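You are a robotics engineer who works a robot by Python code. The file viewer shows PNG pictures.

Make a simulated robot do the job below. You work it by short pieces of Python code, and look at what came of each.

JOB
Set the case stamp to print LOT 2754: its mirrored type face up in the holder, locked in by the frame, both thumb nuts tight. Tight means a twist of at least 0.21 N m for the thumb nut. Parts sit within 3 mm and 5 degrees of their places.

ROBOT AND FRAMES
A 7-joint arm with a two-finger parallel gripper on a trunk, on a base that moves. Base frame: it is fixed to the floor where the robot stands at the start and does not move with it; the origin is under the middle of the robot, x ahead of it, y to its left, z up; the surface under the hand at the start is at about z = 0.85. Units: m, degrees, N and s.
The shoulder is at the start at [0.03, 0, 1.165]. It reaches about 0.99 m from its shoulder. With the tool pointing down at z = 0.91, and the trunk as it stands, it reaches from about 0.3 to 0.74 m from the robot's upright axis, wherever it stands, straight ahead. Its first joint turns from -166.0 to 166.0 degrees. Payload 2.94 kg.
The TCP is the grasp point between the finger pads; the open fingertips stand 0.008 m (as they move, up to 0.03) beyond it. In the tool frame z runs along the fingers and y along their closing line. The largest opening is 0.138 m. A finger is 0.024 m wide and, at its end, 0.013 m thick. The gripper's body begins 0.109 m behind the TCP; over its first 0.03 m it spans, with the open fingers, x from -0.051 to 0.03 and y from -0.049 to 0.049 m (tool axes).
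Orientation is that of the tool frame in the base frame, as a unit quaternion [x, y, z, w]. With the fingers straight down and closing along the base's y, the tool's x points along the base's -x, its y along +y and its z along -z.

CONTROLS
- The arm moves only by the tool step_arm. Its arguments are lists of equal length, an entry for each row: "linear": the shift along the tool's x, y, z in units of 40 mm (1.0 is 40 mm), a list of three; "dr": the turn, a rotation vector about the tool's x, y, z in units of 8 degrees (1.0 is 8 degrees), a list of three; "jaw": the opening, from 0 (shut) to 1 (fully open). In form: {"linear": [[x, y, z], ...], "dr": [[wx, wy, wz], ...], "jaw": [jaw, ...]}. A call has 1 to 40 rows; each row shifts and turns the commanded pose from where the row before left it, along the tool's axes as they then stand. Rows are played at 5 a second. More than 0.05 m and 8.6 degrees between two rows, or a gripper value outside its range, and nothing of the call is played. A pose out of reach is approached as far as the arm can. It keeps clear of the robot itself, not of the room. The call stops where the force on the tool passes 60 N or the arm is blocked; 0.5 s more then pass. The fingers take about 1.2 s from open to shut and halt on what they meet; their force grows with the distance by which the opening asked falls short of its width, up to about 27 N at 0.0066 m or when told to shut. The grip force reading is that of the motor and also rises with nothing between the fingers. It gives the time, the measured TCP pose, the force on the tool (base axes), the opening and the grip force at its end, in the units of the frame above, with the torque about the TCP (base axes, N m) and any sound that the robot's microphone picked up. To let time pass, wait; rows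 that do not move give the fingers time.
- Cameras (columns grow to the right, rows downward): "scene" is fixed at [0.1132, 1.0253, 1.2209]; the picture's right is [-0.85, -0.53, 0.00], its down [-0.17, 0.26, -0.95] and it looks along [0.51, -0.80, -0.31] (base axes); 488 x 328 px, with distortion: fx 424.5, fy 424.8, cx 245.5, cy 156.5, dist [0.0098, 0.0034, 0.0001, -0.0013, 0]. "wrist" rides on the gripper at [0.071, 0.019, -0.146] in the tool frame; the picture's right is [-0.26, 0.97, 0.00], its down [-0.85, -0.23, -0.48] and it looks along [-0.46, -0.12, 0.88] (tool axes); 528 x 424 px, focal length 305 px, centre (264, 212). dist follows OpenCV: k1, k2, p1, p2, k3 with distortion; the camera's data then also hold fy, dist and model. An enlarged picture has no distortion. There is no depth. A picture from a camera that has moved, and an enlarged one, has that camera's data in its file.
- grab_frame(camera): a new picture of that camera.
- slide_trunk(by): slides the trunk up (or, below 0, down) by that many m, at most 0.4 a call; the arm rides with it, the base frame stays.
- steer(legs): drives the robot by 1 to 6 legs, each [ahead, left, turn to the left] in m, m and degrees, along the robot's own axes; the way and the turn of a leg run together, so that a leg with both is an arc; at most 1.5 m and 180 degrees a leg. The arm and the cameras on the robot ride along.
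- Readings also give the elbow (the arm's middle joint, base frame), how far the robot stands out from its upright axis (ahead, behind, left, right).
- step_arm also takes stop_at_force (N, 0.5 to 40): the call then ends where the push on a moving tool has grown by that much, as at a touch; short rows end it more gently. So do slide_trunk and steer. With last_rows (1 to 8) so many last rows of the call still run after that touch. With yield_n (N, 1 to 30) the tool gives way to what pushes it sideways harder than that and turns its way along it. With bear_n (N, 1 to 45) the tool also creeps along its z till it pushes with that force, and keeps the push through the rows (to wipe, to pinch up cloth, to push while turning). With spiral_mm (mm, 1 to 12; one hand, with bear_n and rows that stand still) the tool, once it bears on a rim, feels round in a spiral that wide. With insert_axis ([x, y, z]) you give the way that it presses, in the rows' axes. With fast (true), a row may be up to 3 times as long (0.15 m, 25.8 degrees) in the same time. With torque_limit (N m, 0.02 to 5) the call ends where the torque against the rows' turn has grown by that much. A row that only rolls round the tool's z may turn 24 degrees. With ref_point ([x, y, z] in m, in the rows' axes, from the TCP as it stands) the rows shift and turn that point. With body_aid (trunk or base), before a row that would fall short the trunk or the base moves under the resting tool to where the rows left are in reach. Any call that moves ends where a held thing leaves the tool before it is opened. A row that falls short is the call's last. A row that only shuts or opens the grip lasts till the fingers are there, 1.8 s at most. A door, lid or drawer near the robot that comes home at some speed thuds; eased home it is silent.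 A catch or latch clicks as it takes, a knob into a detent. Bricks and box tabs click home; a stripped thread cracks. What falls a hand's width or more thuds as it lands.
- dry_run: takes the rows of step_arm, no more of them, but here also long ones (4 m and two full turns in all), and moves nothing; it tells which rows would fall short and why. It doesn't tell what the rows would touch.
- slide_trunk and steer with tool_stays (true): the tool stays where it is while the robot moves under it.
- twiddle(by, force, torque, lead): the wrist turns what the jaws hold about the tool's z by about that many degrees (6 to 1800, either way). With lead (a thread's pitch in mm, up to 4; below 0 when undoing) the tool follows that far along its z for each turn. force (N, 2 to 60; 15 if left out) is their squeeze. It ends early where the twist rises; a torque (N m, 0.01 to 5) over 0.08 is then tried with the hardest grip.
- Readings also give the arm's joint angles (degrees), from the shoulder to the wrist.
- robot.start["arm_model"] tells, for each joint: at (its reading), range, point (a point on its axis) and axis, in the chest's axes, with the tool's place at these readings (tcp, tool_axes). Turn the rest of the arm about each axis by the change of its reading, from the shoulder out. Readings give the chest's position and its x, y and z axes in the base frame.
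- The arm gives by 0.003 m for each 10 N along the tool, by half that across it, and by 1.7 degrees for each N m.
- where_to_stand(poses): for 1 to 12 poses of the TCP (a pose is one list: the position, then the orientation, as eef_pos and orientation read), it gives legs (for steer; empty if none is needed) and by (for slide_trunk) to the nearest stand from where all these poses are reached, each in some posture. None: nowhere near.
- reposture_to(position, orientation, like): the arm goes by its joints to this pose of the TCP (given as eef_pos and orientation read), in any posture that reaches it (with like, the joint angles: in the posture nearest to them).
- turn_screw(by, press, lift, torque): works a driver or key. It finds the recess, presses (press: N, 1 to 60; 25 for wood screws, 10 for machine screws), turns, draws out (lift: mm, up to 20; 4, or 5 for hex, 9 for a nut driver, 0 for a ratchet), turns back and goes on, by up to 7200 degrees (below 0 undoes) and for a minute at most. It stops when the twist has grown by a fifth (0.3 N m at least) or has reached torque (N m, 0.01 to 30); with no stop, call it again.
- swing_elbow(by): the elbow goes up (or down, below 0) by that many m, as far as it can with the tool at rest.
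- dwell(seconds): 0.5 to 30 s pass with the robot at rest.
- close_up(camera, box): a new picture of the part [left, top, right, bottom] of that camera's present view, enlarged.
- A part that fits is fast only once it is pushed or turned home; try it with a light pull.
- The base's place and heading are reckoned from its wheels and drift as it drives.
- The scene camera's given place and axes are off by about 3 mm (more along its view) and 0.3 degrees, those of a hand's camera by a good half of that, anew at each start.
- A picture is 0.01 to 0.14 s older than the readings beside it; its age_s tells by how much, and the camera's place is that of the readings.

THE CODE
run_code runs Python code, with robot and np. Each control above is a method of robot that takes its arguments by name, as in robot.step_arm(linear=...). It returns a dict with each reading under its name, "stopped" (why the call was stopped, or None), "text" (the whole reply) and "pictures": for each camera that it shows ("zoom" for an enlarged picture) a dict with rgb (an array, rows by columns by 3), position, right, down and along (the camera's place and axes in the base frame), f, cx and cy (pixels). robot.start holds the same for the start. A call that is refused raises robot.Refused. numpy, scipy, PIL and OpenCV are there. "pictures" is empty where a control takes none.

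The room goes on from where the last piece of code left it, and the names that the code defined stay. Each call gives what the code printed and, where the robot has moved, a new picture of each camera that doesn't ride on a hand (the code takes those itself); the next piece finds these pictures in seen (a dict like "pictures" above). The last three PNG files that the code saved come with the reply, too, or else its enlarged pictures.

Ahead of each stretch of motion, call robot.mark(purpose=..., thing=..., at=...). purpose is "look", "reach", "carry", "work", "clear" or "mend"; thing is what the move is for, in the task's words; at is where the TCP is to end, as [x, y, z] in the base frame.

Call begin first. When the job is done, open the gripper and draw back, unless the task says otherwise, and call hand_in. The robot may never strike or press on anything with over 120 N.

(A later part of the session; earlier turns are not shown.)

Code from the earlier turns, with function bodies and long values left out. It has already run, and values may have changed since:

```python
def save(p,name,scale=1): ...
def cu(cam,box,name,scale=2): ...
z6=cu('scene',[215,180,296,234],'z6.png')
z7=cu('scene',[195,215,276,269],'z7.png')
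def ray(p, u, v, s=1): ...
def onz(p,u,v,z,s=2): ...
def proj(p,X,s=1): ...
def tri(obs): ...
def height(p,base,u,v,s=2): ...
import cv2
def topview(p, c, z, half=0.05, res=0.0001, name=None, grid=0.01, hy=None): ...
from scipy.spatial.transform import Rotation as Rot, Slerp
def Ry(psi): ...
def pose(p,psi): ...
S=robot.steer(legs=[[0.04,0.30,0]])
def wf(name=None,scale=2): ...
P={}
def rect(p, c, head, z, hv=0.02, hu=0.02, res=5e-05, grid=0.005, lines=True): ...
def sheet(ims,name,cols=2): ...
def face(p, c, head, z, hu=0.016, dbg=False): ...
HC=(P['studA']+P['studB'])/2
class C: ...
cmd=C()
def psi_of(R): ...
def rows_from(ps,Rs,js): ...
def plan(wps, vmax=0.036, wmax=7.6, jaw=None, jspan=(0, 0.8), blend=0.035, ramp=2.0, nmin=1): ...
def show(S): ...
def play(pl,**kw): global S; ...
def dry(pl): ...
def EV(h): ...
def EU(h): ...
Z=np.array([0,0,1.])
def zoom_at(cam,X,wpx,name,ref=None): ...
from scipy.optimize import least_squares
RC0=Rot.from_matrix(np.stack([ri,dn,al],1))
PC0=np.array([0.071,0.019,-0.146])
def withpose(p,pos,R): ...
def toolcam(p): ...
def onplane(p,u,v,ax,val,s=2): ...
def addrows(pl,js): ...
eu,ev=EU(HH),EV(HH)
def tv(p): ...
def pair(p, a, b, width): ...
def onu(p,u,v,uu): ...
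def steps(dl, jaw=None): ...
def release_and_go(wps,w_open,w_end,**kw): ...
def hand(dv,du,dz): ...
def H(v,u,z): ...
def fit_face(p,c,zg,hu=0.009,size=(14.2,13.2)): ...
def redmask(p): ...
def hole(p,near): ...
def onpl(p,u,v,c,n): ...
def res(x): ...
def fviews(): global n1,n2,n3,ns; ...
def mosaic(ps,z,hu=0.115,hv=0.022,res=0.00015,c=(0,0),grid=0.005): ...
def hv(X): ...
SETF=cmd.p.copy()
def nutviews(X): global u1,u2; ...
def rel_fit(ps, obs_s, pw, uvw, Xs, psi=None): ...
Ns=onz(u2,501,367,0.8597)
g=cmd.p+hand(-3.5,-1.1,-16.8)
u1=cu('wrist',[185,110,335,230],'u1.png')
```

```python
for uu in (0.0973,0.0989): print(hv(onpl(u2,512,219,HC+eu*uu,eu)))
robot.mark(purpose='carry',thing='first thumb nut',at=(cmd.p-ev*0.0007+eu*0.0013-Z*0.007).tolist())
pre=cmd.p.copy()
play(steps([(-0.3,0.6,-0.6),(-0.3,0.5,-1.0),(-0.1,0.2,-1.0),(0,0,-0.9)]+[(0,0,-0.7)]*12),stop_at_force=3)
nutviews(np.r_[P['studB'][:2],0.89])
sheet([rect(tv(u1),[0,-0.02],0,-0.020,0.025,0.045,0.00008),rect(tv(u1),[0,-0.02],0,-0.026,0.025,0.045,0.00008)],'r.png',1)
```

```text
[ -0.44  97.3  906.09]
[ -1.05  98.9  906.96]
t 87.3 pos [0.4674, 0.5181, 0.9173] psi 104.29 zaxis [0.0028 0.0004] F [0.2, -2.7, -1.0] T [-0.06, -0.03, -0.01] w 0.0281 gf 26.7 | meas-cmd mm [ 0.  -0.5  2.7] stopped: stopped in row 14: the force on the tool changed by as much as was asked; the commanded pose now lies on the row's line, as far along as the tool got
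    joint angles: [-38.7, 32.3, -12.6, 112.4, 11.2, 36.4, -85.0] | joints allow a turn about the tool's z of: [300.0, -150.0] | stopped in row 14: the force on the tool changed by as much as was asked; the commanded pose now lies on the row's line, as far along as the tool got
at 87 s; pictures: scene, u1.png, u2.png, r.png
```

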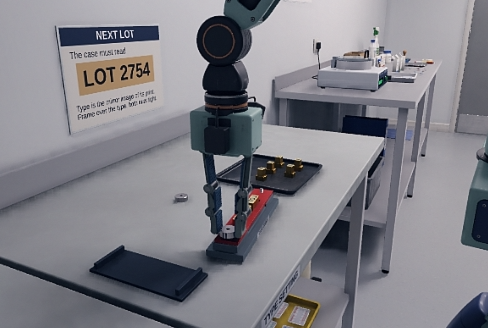

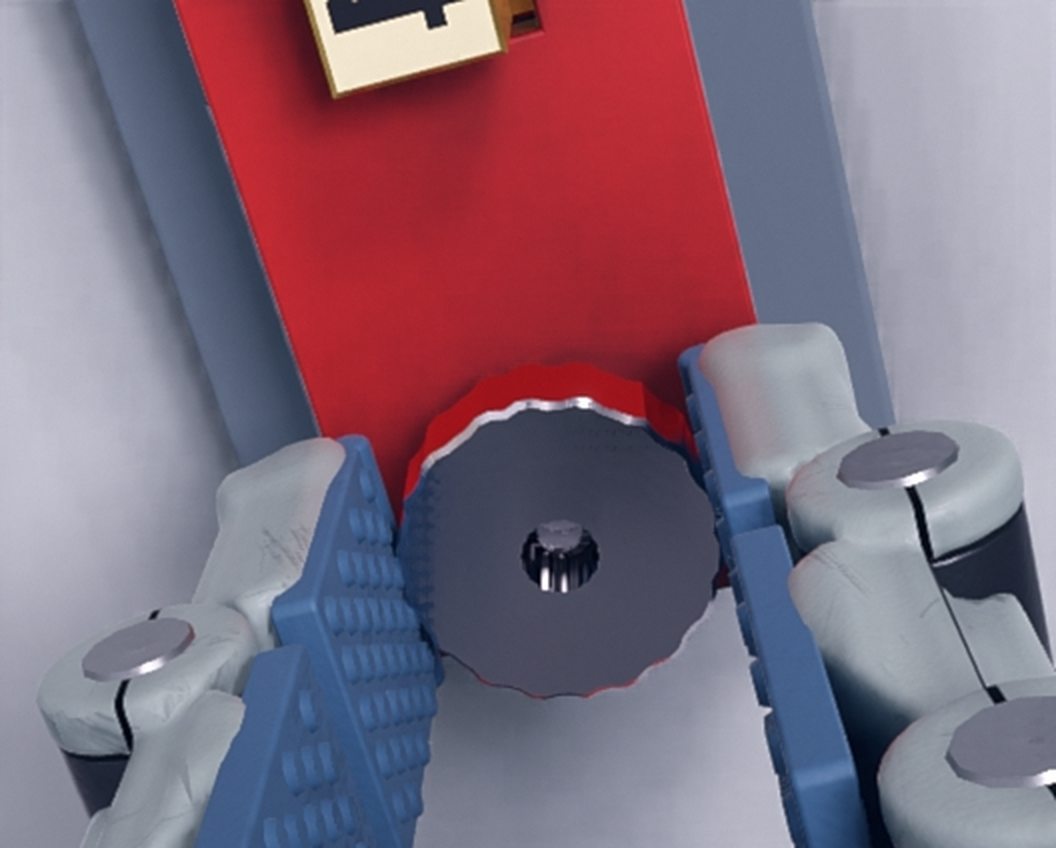

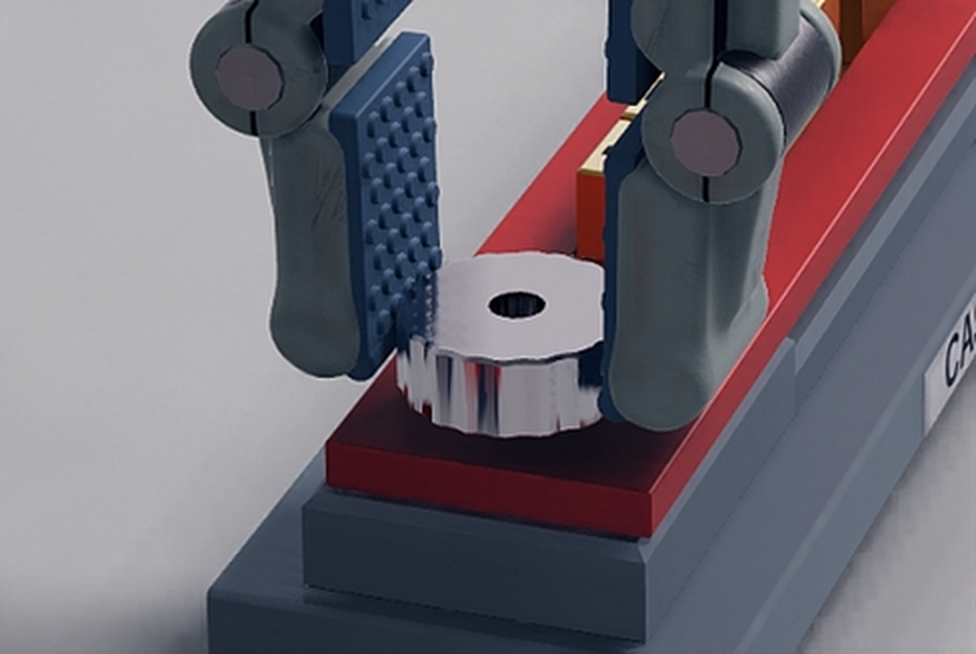

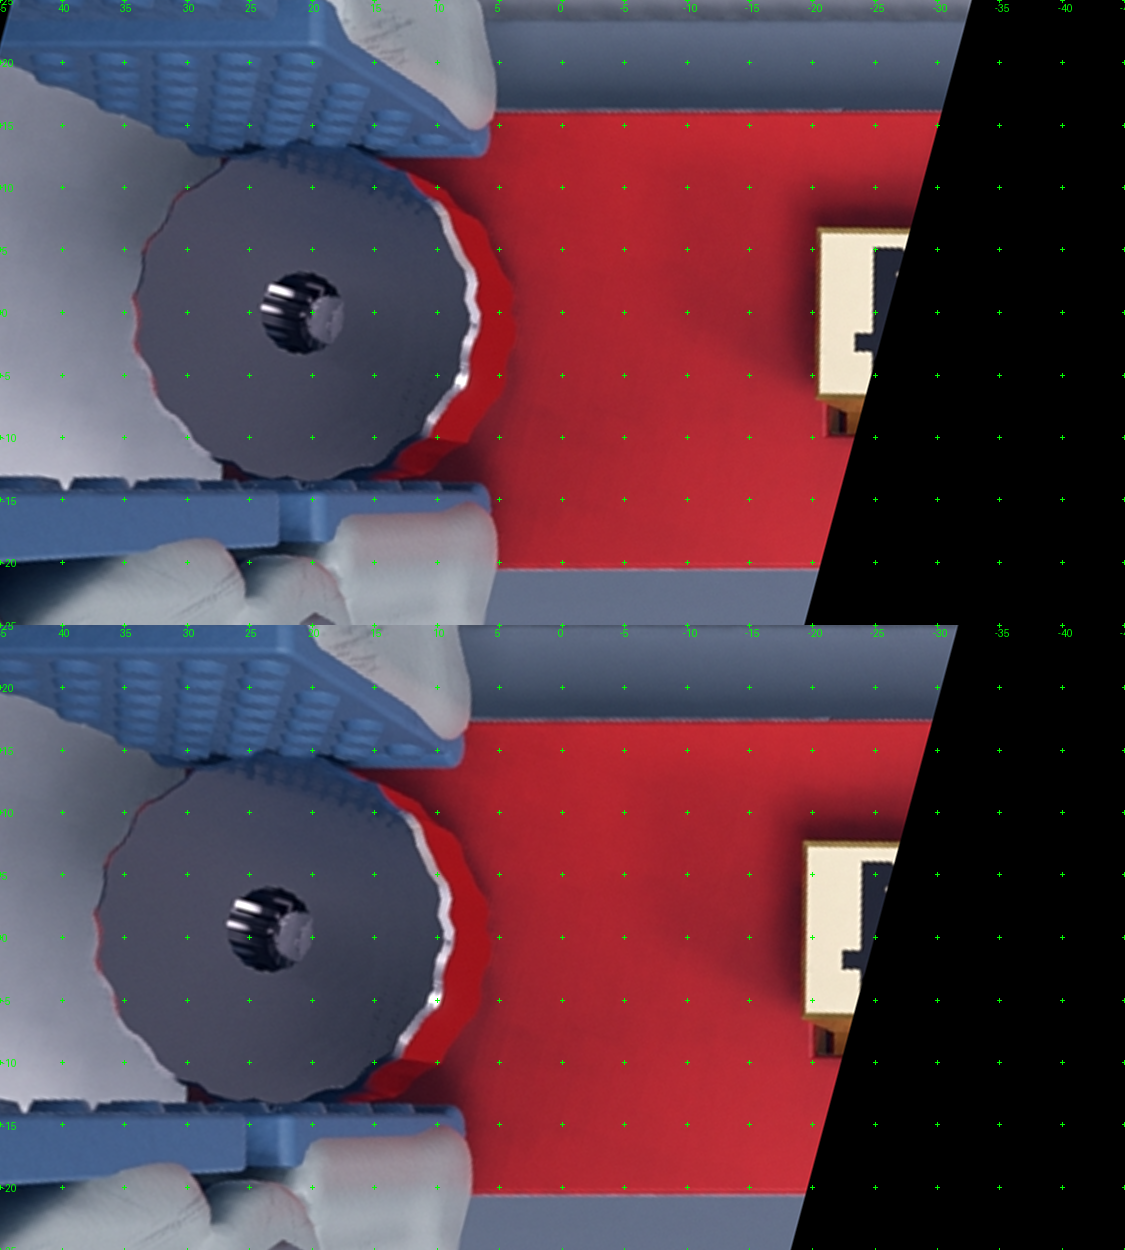

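```python
print(hv(onpl(u2,516,304,HC+eu*0.0989,eu)))
z7b=cu('scene',[195,215,276,269],'z7b.png'); z6b=cu('scene',[215,180,296,234],'z6b.png')
print([(p['f'],p['cx'],p['cy']) for p in (z7,z7b,z6,z6b)])
def shift(a,b,box):
    l,t,r,bt=[int(x/2) for x in box]; A=np.float32(a['rgb'][t:bt,l:r]).mean(2);B=np.float32(b['rgb'][t:bt,l:r]).mean(2)
    cc,W=cv2.findTransformECC(A,B,np.eye(2,3,dtype=np.float32),cv2.MOTION_TRANSLATION); return np.round(W[:,2]*2,2),round(cc,3)
print('B end',shift(z7,z7b,(100,390,200,520)),shift(z7,z7b,(520,470,620,590)))
print('A end',shift(z6,z6b,(720,200,800,320)),'tray',shift(z6,z6b,(850,100,970,200)))
print(S['text'])
```

```text
[ -1.4   98.9  896.05]
[(2559.4, 304.0, -351.1), (2559.4, 304.0, -351.1), (2556.7, 183.6, -140.2), (2556.7, 183.6, -140.2)]
B end (array([ 2.53, -1.94], dtype=float32), 0.956) (array([2.32, 0.07], dtype=float32), 0.993)
A end (array([-0.19, -0.35], dtype=float32), 0.987) tray (array([0.26, 0.04], dtype=float32), 0.987)
t: 87.3
eef_pos: [0.4674, 0.5181, 0.9173]
orientation: [0.79, -0.614, 0.001, -0.001]
ft_force: [0.2, -2.7, -1.0]
ft_torque: [-0.06, -0.03, -0.01]
grip_width: 0.0281
gripper_force: 26.7
joint angles: [-38.7, 32.3, -12.6, 112.4, 11.2, 36.4, -85.0]
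elbow: [0.249, 0.433, 1.4544]
joints allow a turn about the tool's z of: [300.0, -150.0]
trunk travel left (down, up): [-0.385, 0.068]
robot x, y, heading: [0.0439, 0.2992, 0.4]
stands out: [0.481, 0.283, 0.284, 0.283]
chest position: [0.0417, 0.3001, 1.1648]
chest axes: [[1.0, 0.0069, -0.0002], [-0.0069, 1.0, 0.0001], [0.0002, -0.0001, 1.0]]
stopped in row 14: the force on the tool changed by as much as was asked; the commanded pose now lies on the row's line, as far along as the tool got
at 87 s; pictures: z7b.png, z6b.png
```

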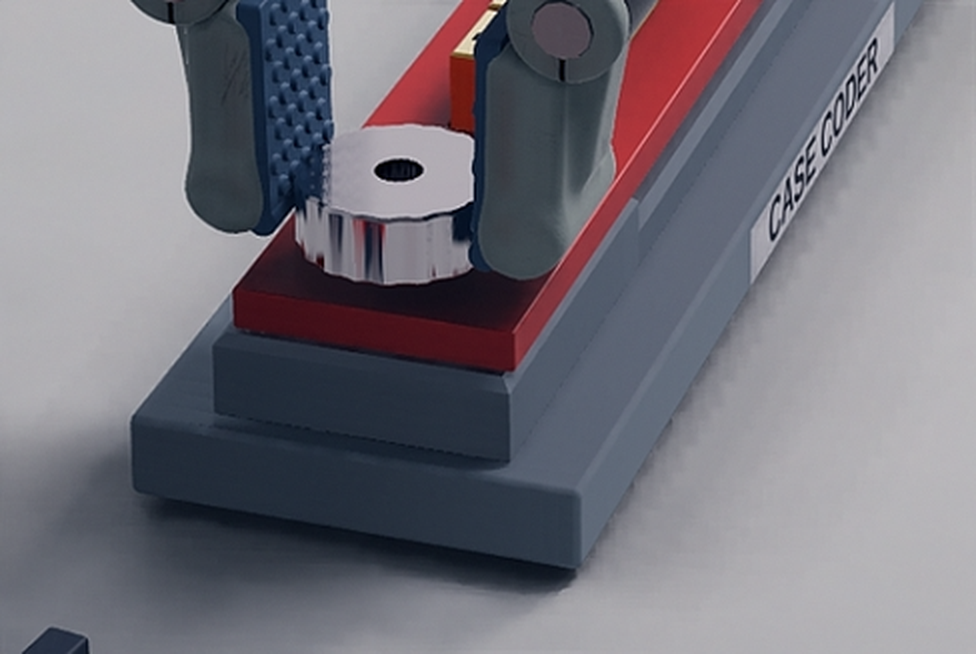

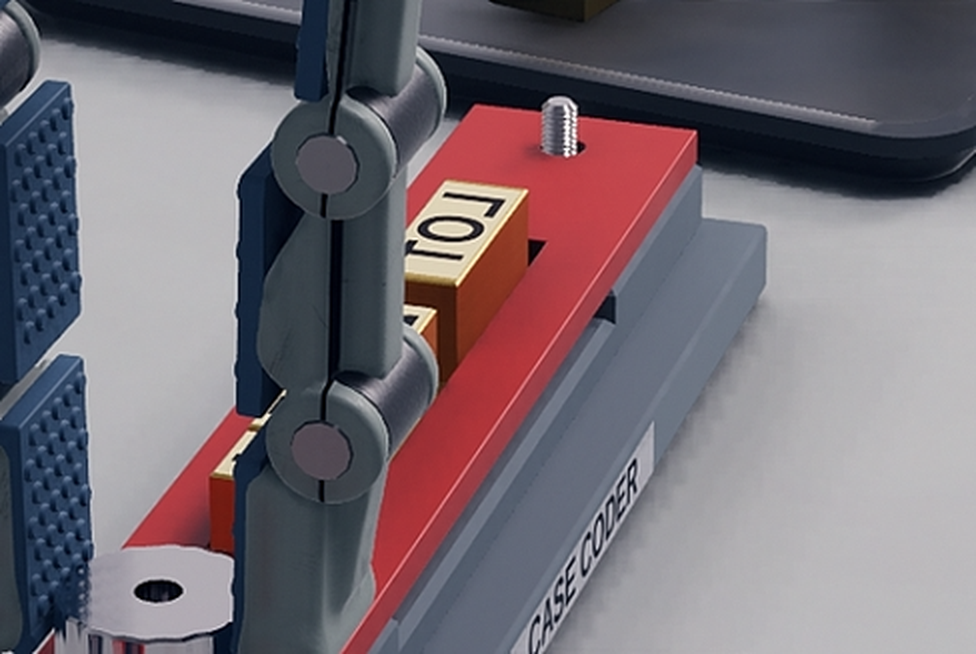

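```python
cmd.p=pre+ev*-0.0007+eu*0.0013-Z*0.0100
robot.mark(purpose='work',thing='first thumb nut',at=(cmd.p-Z*0.001).tolist())
play(steps([(0,-0.3,-0.3),(0,-0.1,-0.4),(0,0,-0.3),(0,0,0),(0,0,0),(0,0,0)]))
nutviews(np.r_[P['studB'][:2],0.89])
```

```text
t 88.6 pos [0.4674, 0.5181, 0.9173] psi 104.29 zaxis [0.004  0.0019] F [-0.7, -0.7, 3.0] T [-0.04, 0.05, 0.01] w 0.0281 gf 26.7 | meas-cmd mm [-0.1 -0.1  1.8] stopped: None
    mean force: [-0.13, -0.62, 2.51] | joint angles: [-38.6, 32.3, -12.6, 112.4, 11.2, 36.4, -85.0] | joints allow a turn about the tool's z of: [300.0, -150.0]
at 89 s; pictures: scene, u1.png, u2.png
```

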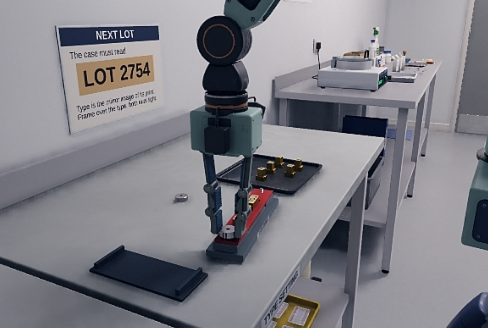

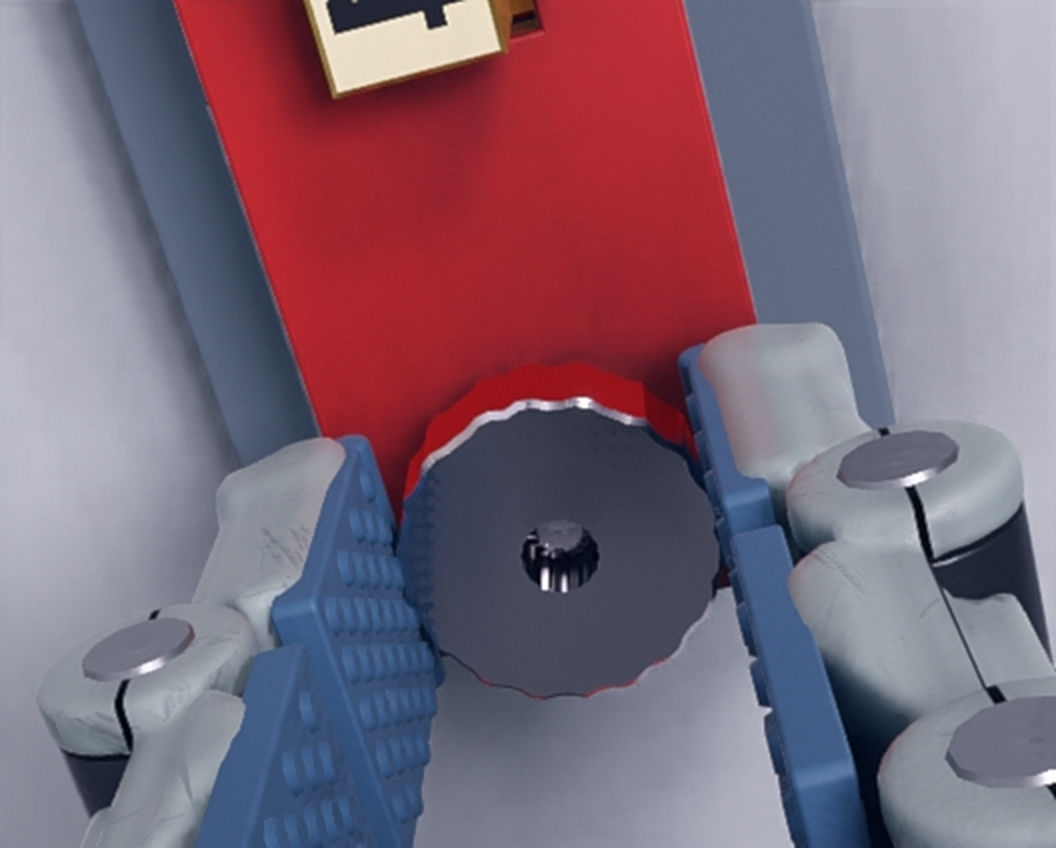

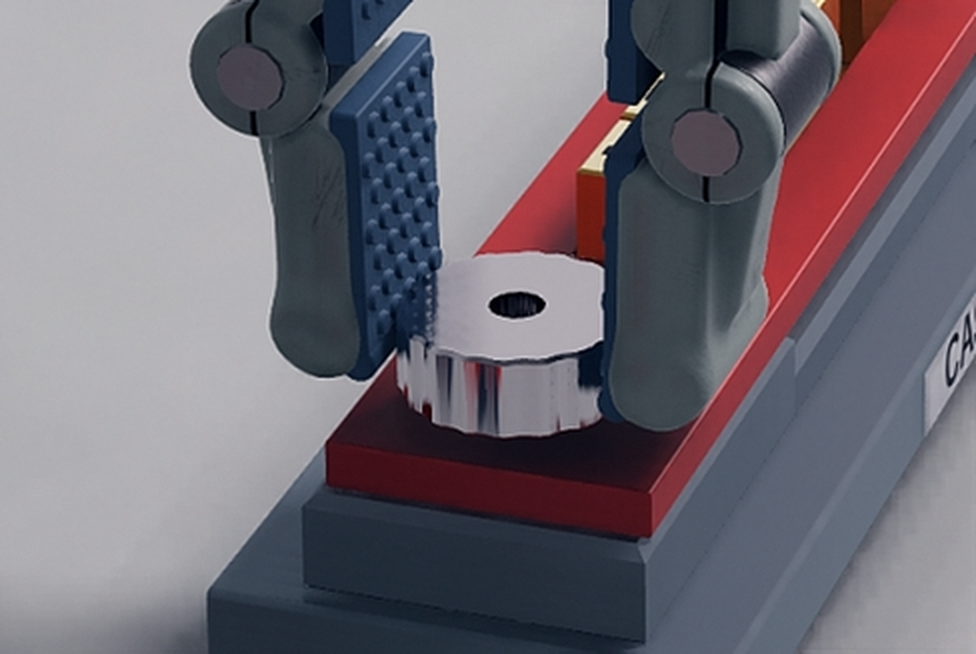

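```python
robot.mark(purpose='work',thing='first thumb nut',at=(cmd.p-Z*0.006).tolist())
S=robot.twiddle(by=720,force=15,torque=0.28,lead=1.0); print(S['text'])
nutviews(np.r_[P['studB'][:2],0.89])
z6b=cu('scene',[215,180,296,234],'z6b.png'); print('A end',shift(z6,z6b,(720,200,800,320)))
```

```text
t: 112.9
eef_pos: [0.4673, 0.5185, 0.917]
orientation: [0.619, 0.785, 0.003, 0.0]
ft_force: [0.0, 0.5, 0.1]
mean force: [0.31, 0.42, 0.01]
ft_torque: [-0.02, 0.0, -0.02]
grip_width: 0.0421
gripper_force: 0.1
joint angles: [-53.0, 35.6, -30.4, 112.6, 28.4, 38.9, 81.6]
elbow: [0.2245, 0.4766, 1.4397]
trunk travel left (down, up): [-0.385, 0.068]
robot x, y, heading: [0.0439, 0.2993, 0.4]
stands out: [0.48, 0.283, 0.313, 0.283]
chest position: [0.0415, 0.3003, 1.1646]
chest axes: [[1.0, 0.0069, 0.0001], [-0.0069, 1.0, -0.0001], [-0.0001, 0.0001, 1.0]]
fingers rolled: 720.0
strokes: 5
A end (array([-0.17, -0.3 ], dtype=float32), 0.991)
at 113 s; pictures: scene, u1.png, u2.png, z6b.png
```

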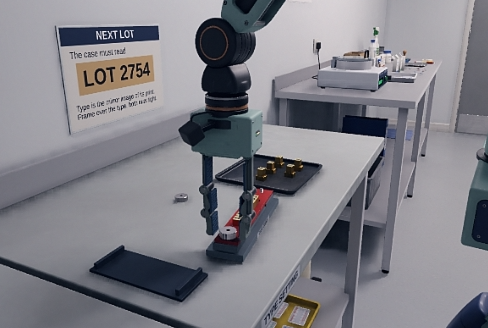

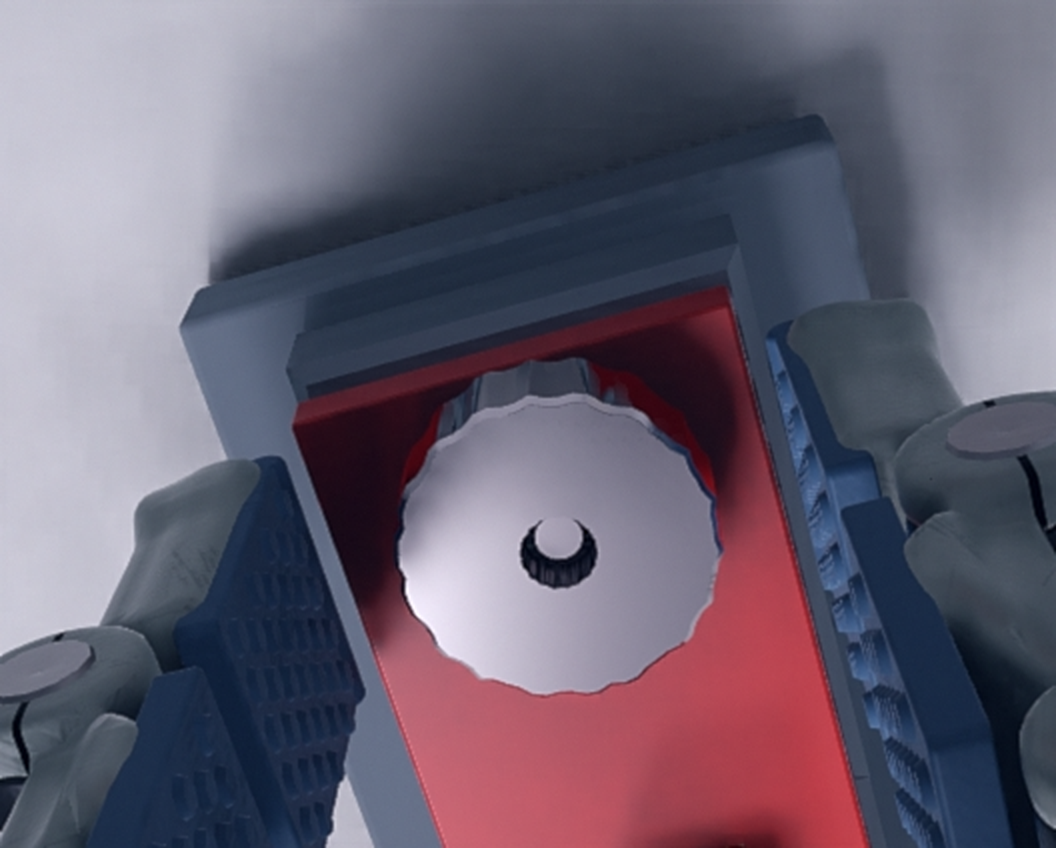

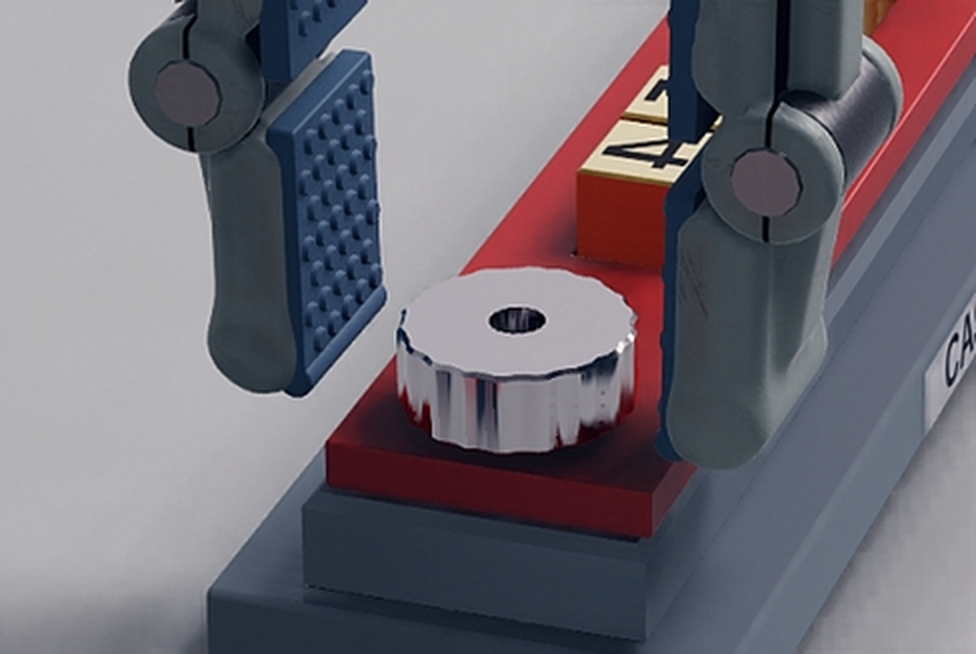

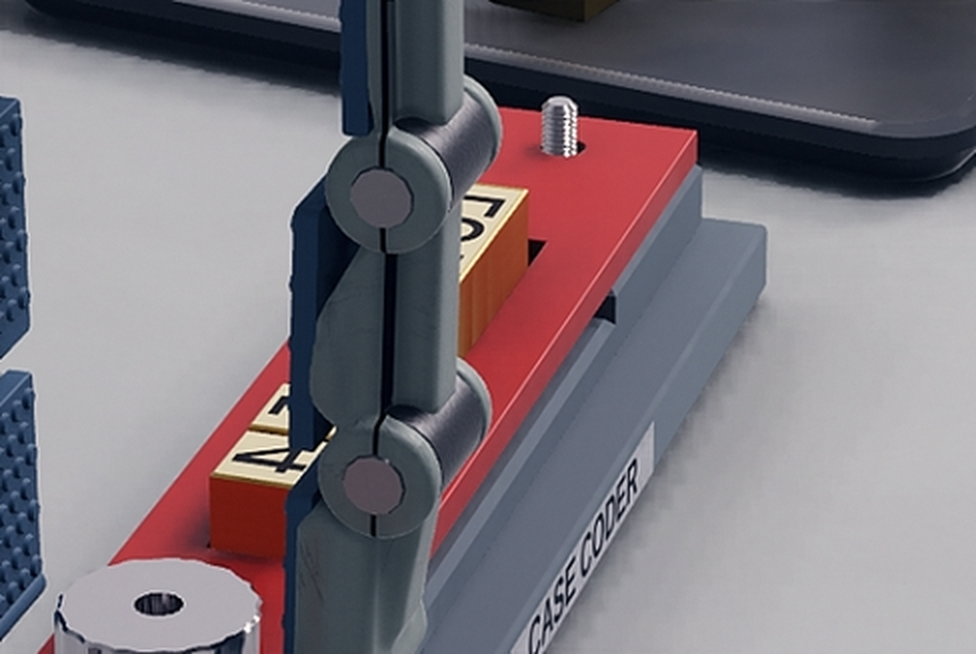

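```python
print(hv(onpl(u2,517,320,HC+eu*0.0989,eu)))
robot.mark(purpose='work',thing='first thumb nut',at=[0.4673,0.5185,0.9115])
S=robot.twiddle(by=1800,force=15,torque=0.28,lead=1.0); print(S['text'])
nutviews(np.r_[P['studB'][:2],0.89])
z6b=cu('scene',[215,180,296,234],'z6b.png')
try: print('A end',shift(z6,z6b,(720,200,800,320)))
except Exception as e: print(e)
```

```text
[ -1.49  98.9  893.99]
t: 146.9
eef_pos: [0.4676, 0.5188, 0.9127]
orientation: [0.376, 0.926, 0.003, -0.006]
ft_force: [-0.5, 0.2, 1.0]
mean force: [-0.34, 0.32, -0.13]
ft_torque: [0.0, 0.01, 0.01]
grip_width: 0.0422
gripper_force: 0.1
joint angles: [-39.4, 33.1, -14.0, 112.2, 14.1, 36.4, 60.6]
elbow: [0.2531, 0.4375, 1.4493]
trunk travel left (down, up): [-0.385, 0.069]
robot x, y, heading: [0.0439, 0.2992, 0.4]
stands out: [0.484, 0.283, 0.3, 0.283]
chest position: [0.0416, 0.3001, 1.1646]
chest axes: [[1.0, 0.0069, 0.0], [-0.0069, 1.0, 0.0], [0.0, 0.0, 1.0]]
fingers rolled: 745.0
strokes: 7
stopped: the twist at the wrist rose to the torque asked for
A end (array([-0.57, -0.32], dtype=float32), 0.965)
at 147 s; pictures: scene, u1.png, u2.png, z6b.png
```

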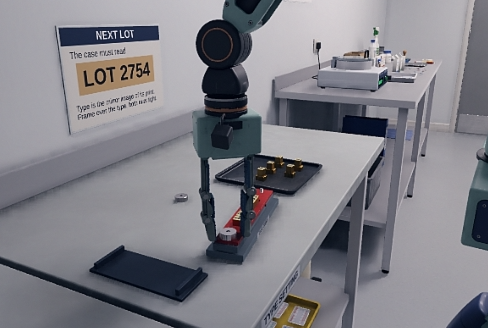

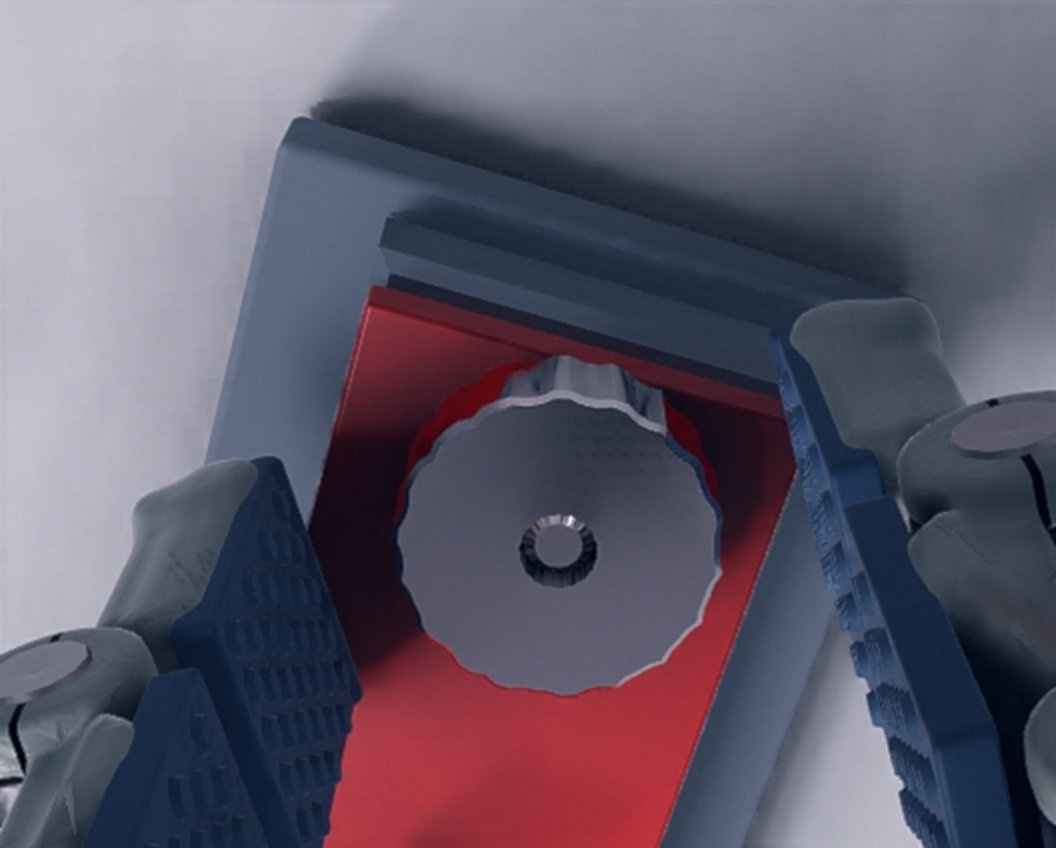

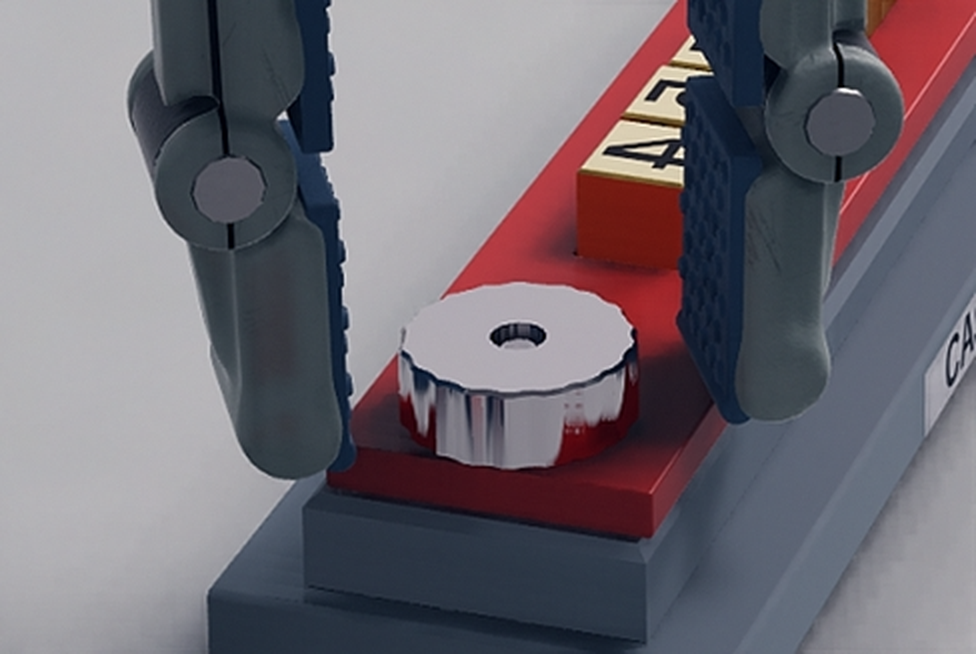

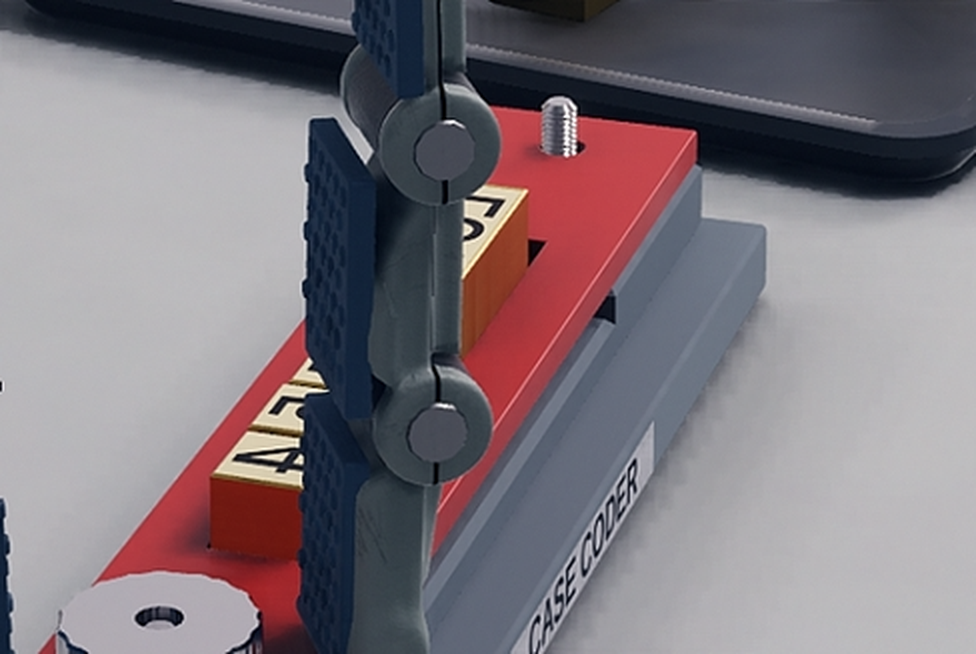

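```python
q2=zoom_at('scene',np.r_[P['studB'][:2],0.882],45,'q2.png')
top=onpl(u2,518,336,HC+eu*0.0989,eu); print('nut top',hv(top))
for uu in (0.1125,0.113,0.1135): print('frame top corners',hv(onpl(u2,327,443,HC+eu*uu,eu)),hv(onpl(u2,653,492,HC+eu*uu,eu)),'bottom',hv(onpl(u2,653,538,HC+eu*uu,eu)))
d=u2['position']-top; d[2]=0; d/=np.linalg.norm(d)
print('nut front rim top/bottom',height(u2,top+d*0.0137,518,393),height(u2,top+d*0.0137,518,468))
q3=cu('wrist',[215,135,315,215],'q3.png')
```

```text
nut top [ -1.59  98.9  891.92]
frame top corners [ 17.12 112.5  881.83] [-22.94 112.5  882.49] bottom [-22.9  112.5  876.57]
frame top corners [ 16.91 113.   882.13] [-23.11 113.   882.79] bottom [-23.08 113.   876.87]
frame top corners [ 16.7  113.5  882.43] [-23.29 113.5  883.09] bottom [-23.25 113.5  877.17]
nut front rim top/bottom 0.891920184928829 0.8822734110614218
at 147 s; pictures: q2.png, q3.png
```

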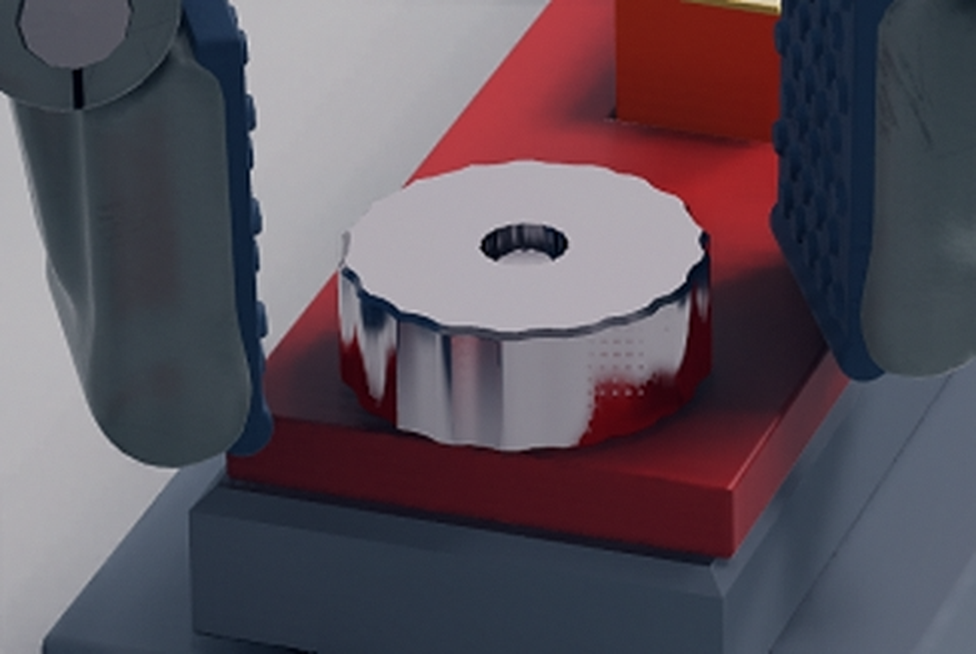

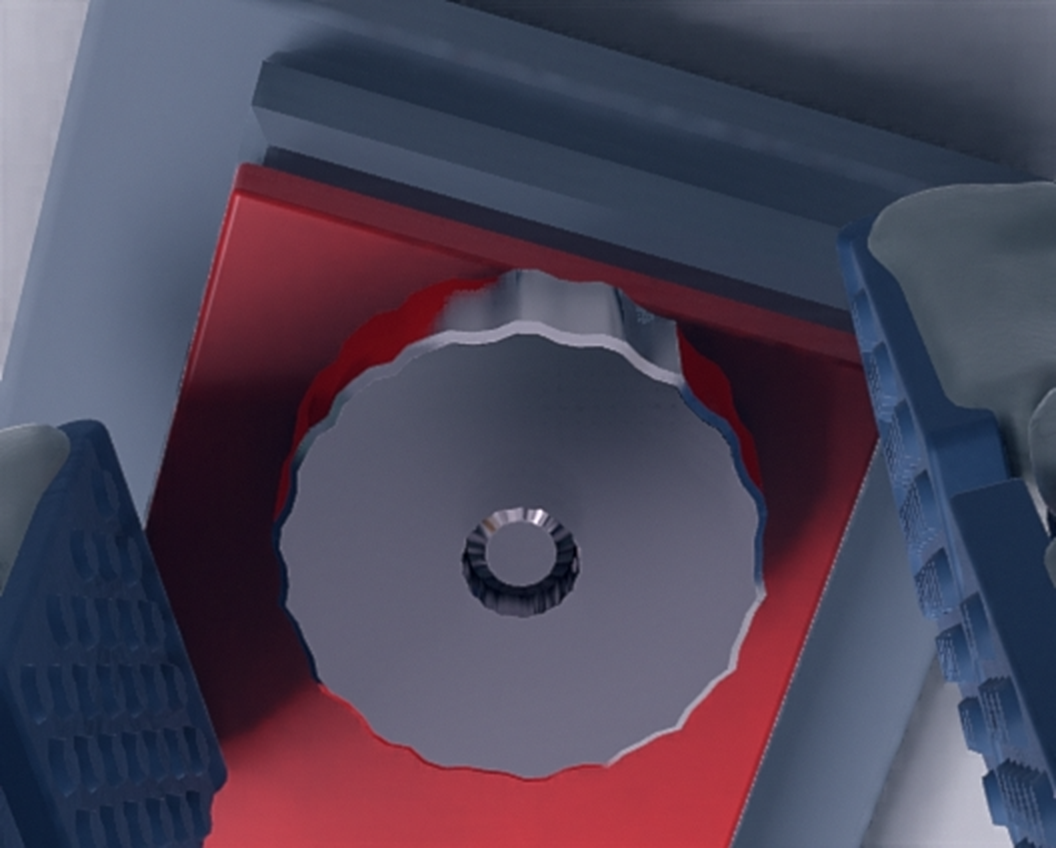

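```python
def campsi(p):
    Rc=Rot.from_matrix(np.stack([p['right'],p['down'],p['along']],1)); Rt=Rc*RC0.inv(); return p['position']-Rt.apply(PC0),psi_of(Rt),Rt.apply([0,0,1])[:2]
def resync(p):
    pc,ps,tl=campsi(p); Rm=Rot.from_quat(S['orientation']); print('cam',pc,ps,tl,'meas',S['eef_pos'],psi_of(Rm),Rm.apply([0,0,1])[:2])
    cmd.p=(pc+np.array(S['eef_pos']))/2-[0,0.0004,0.0014]; cmd.R=Ry((ps+psi_of(Rm))/2); cmd.j=S['grip_width']/0.138
resync(q3)
robot.mark(purpose='reach',thing='second thumb nut',at=[0.677,0.3896,0.880])
g=np.array([0.6765,0.3893,0.897])
play(plan([(cmd.p+Z*0.034,None),(g+Z*0.036,29),(g,30)],jaw=0.042,blend=0.018,vmax=0.028,ramp=2.5))
nutviews([0.678,0.388,0.865]); print(campsi(u1))
sheet([rect(tv(u1),[0,0],0,-0.038,0.02,0.02,0.00005)],'r.png',1)
```

```text
cam [0.4686 0.5183 0.9105] -44.38006322434856 [-0.0076  0.011 ] meas [0.4676, 0.5188, 0.9127] -44.19857851440248 [-0.0089  0.0101]
t 150.2 pos [0.6775, 0.3915, 0.896] psi 30.02 zaxis [-0.0065  0.0086] F [0.0, -0.3, -0.5] T [-0.03, -0.02, 0.02] w 0.0422 gf 0.1 | meas-cmd mm [ 1.   2.2 -1. ] stopped: None
    joint angles: [-6.5, 54.1, 2.1, 72.3, -1.6, 54.0, -20.9] | joints allow a turn about the tool's z of: [220.0, -180.0]
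(array([0.6779, 0.3893, 0.8946]), np.float64(29.794294786671987), array([-0.0082,  0.0053]))
at 150 s; pictures: scene, u1.png, u2.png, r.png
```

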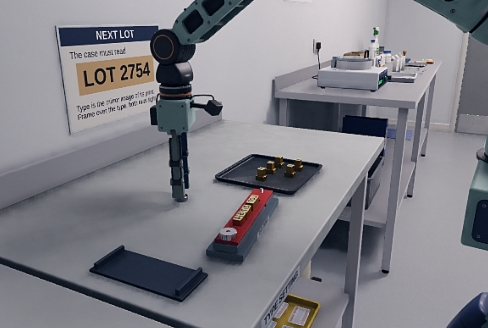

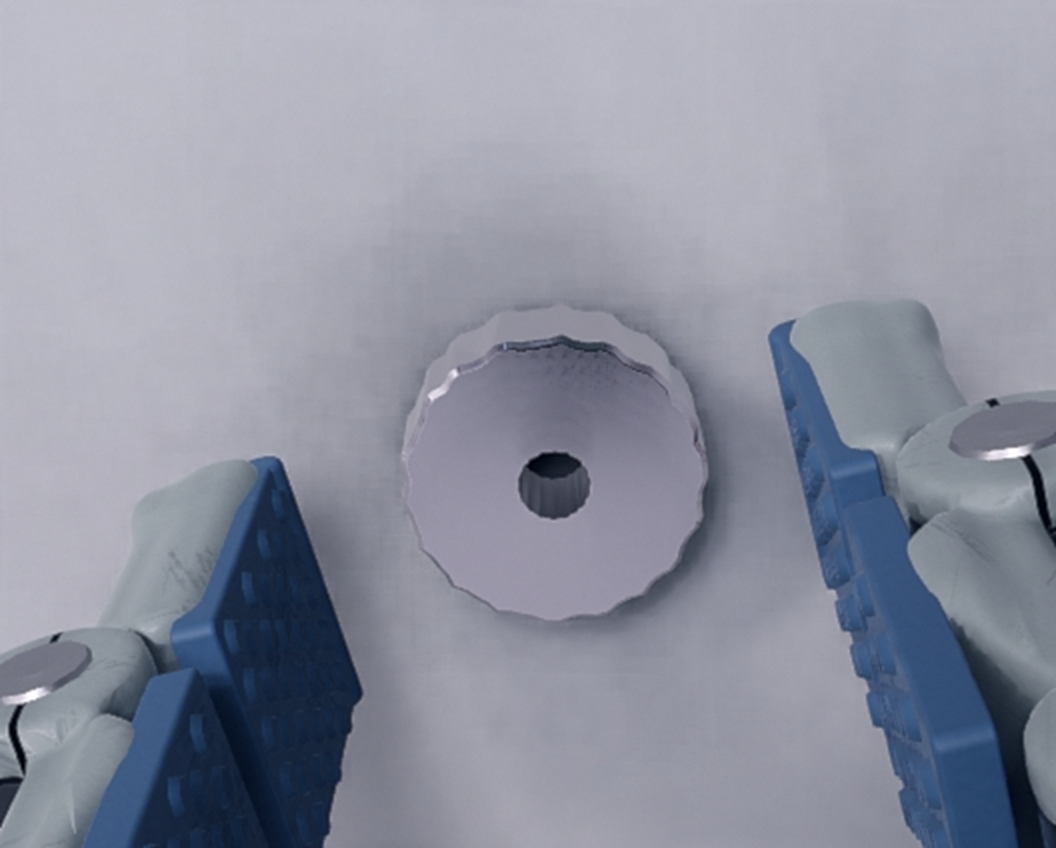

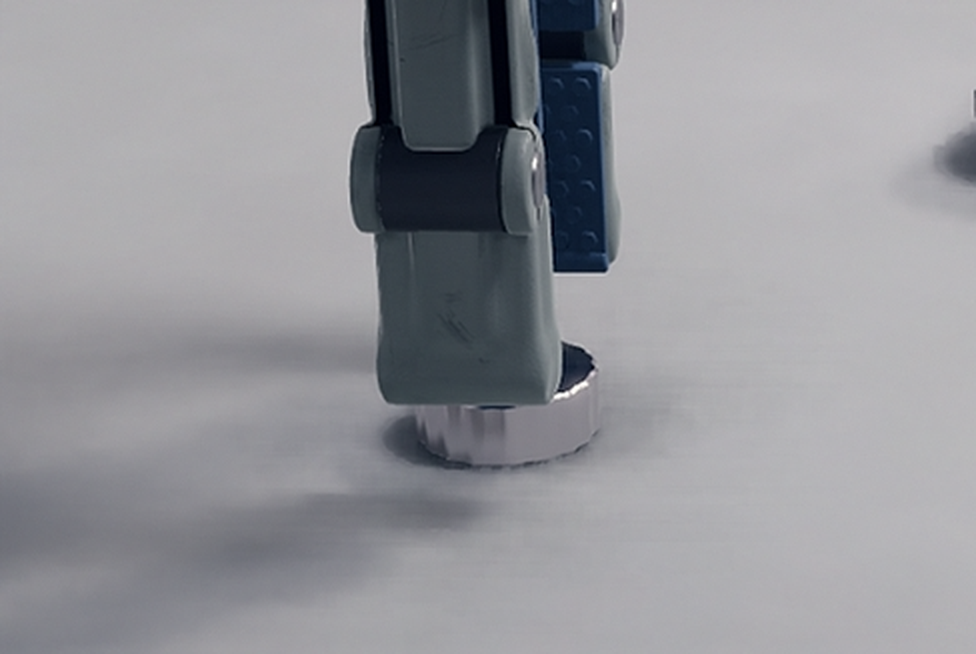

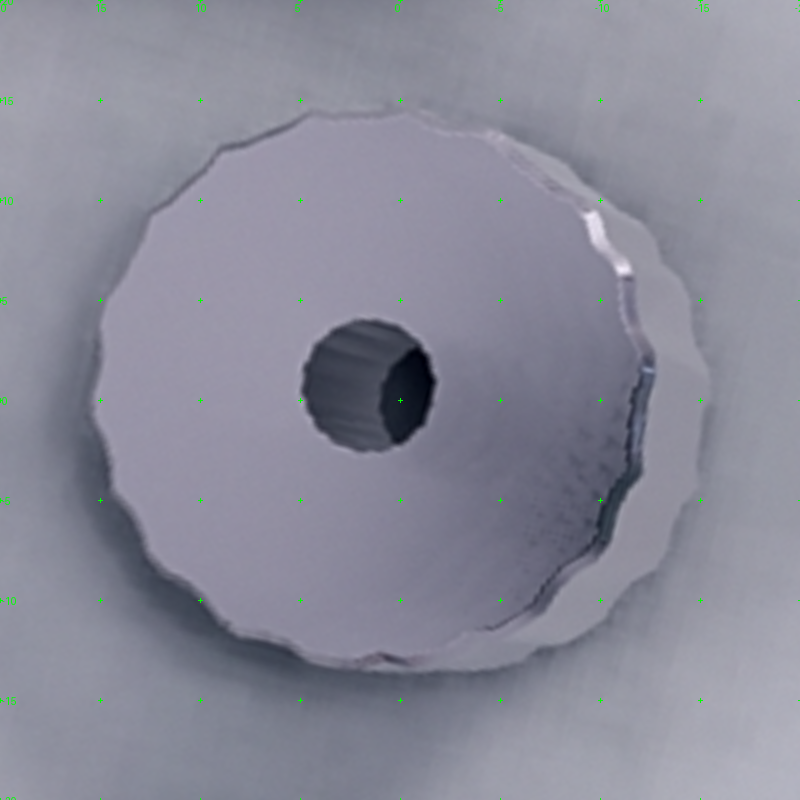

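```python
def tilted(R,zxy):
    z0=R.apply([0,0,1]); z1=np.array([zxy[0],zxy[1],-1]); z1/=np.linalg.norm(z1); return Rot.from_rotvec(np.cross(z0,z1))*R
g=cmd.p+hand(0.1,-0.6,-13.5)
ps,Rs,js=plan([(g,None)],vmax=0.005,jaw=0.037,ramp=1.5)
cmd.R=tilted(cmd.R,[-0.007,0.006])
robot.mark(purpose='reach',thing='second thumb nut',at=g.tolist())
play((ps,Rs,js),stop_at_force=5)
nutviews([0.678,0.388,0.865]); print(campsi(u1))
sheet([rect(tv(u1),[0,0],0,-0.0205,0.022,0.02,0.00005)],'r.png',1)
```

```text
t 151.7 pos [0.6772, 0.3907, 0.883] psi 30.02 zaxis [-0.0049  0.0028] F [0.0, -0.3, 1.7] T [-0.03, 0.02, -0.01] w 0.0382 gf 0.0 | meas-cmd mm [ 1.2  1.8 -0.5] stopped: None
    joint angles: [-6.7, 55.0, 2.0, 73.0, -1.8, 52.2, -20.7] | joints allow a turn about the tool's z of: [220.0, -180.0]
(array([0.6771, 0.3886, 0.882 ]), np.float64(29.748564071089778), array([-0.0048,  0.0015]))
at 152 s; pictures: scene, u1.png, u2.png, r.png
```

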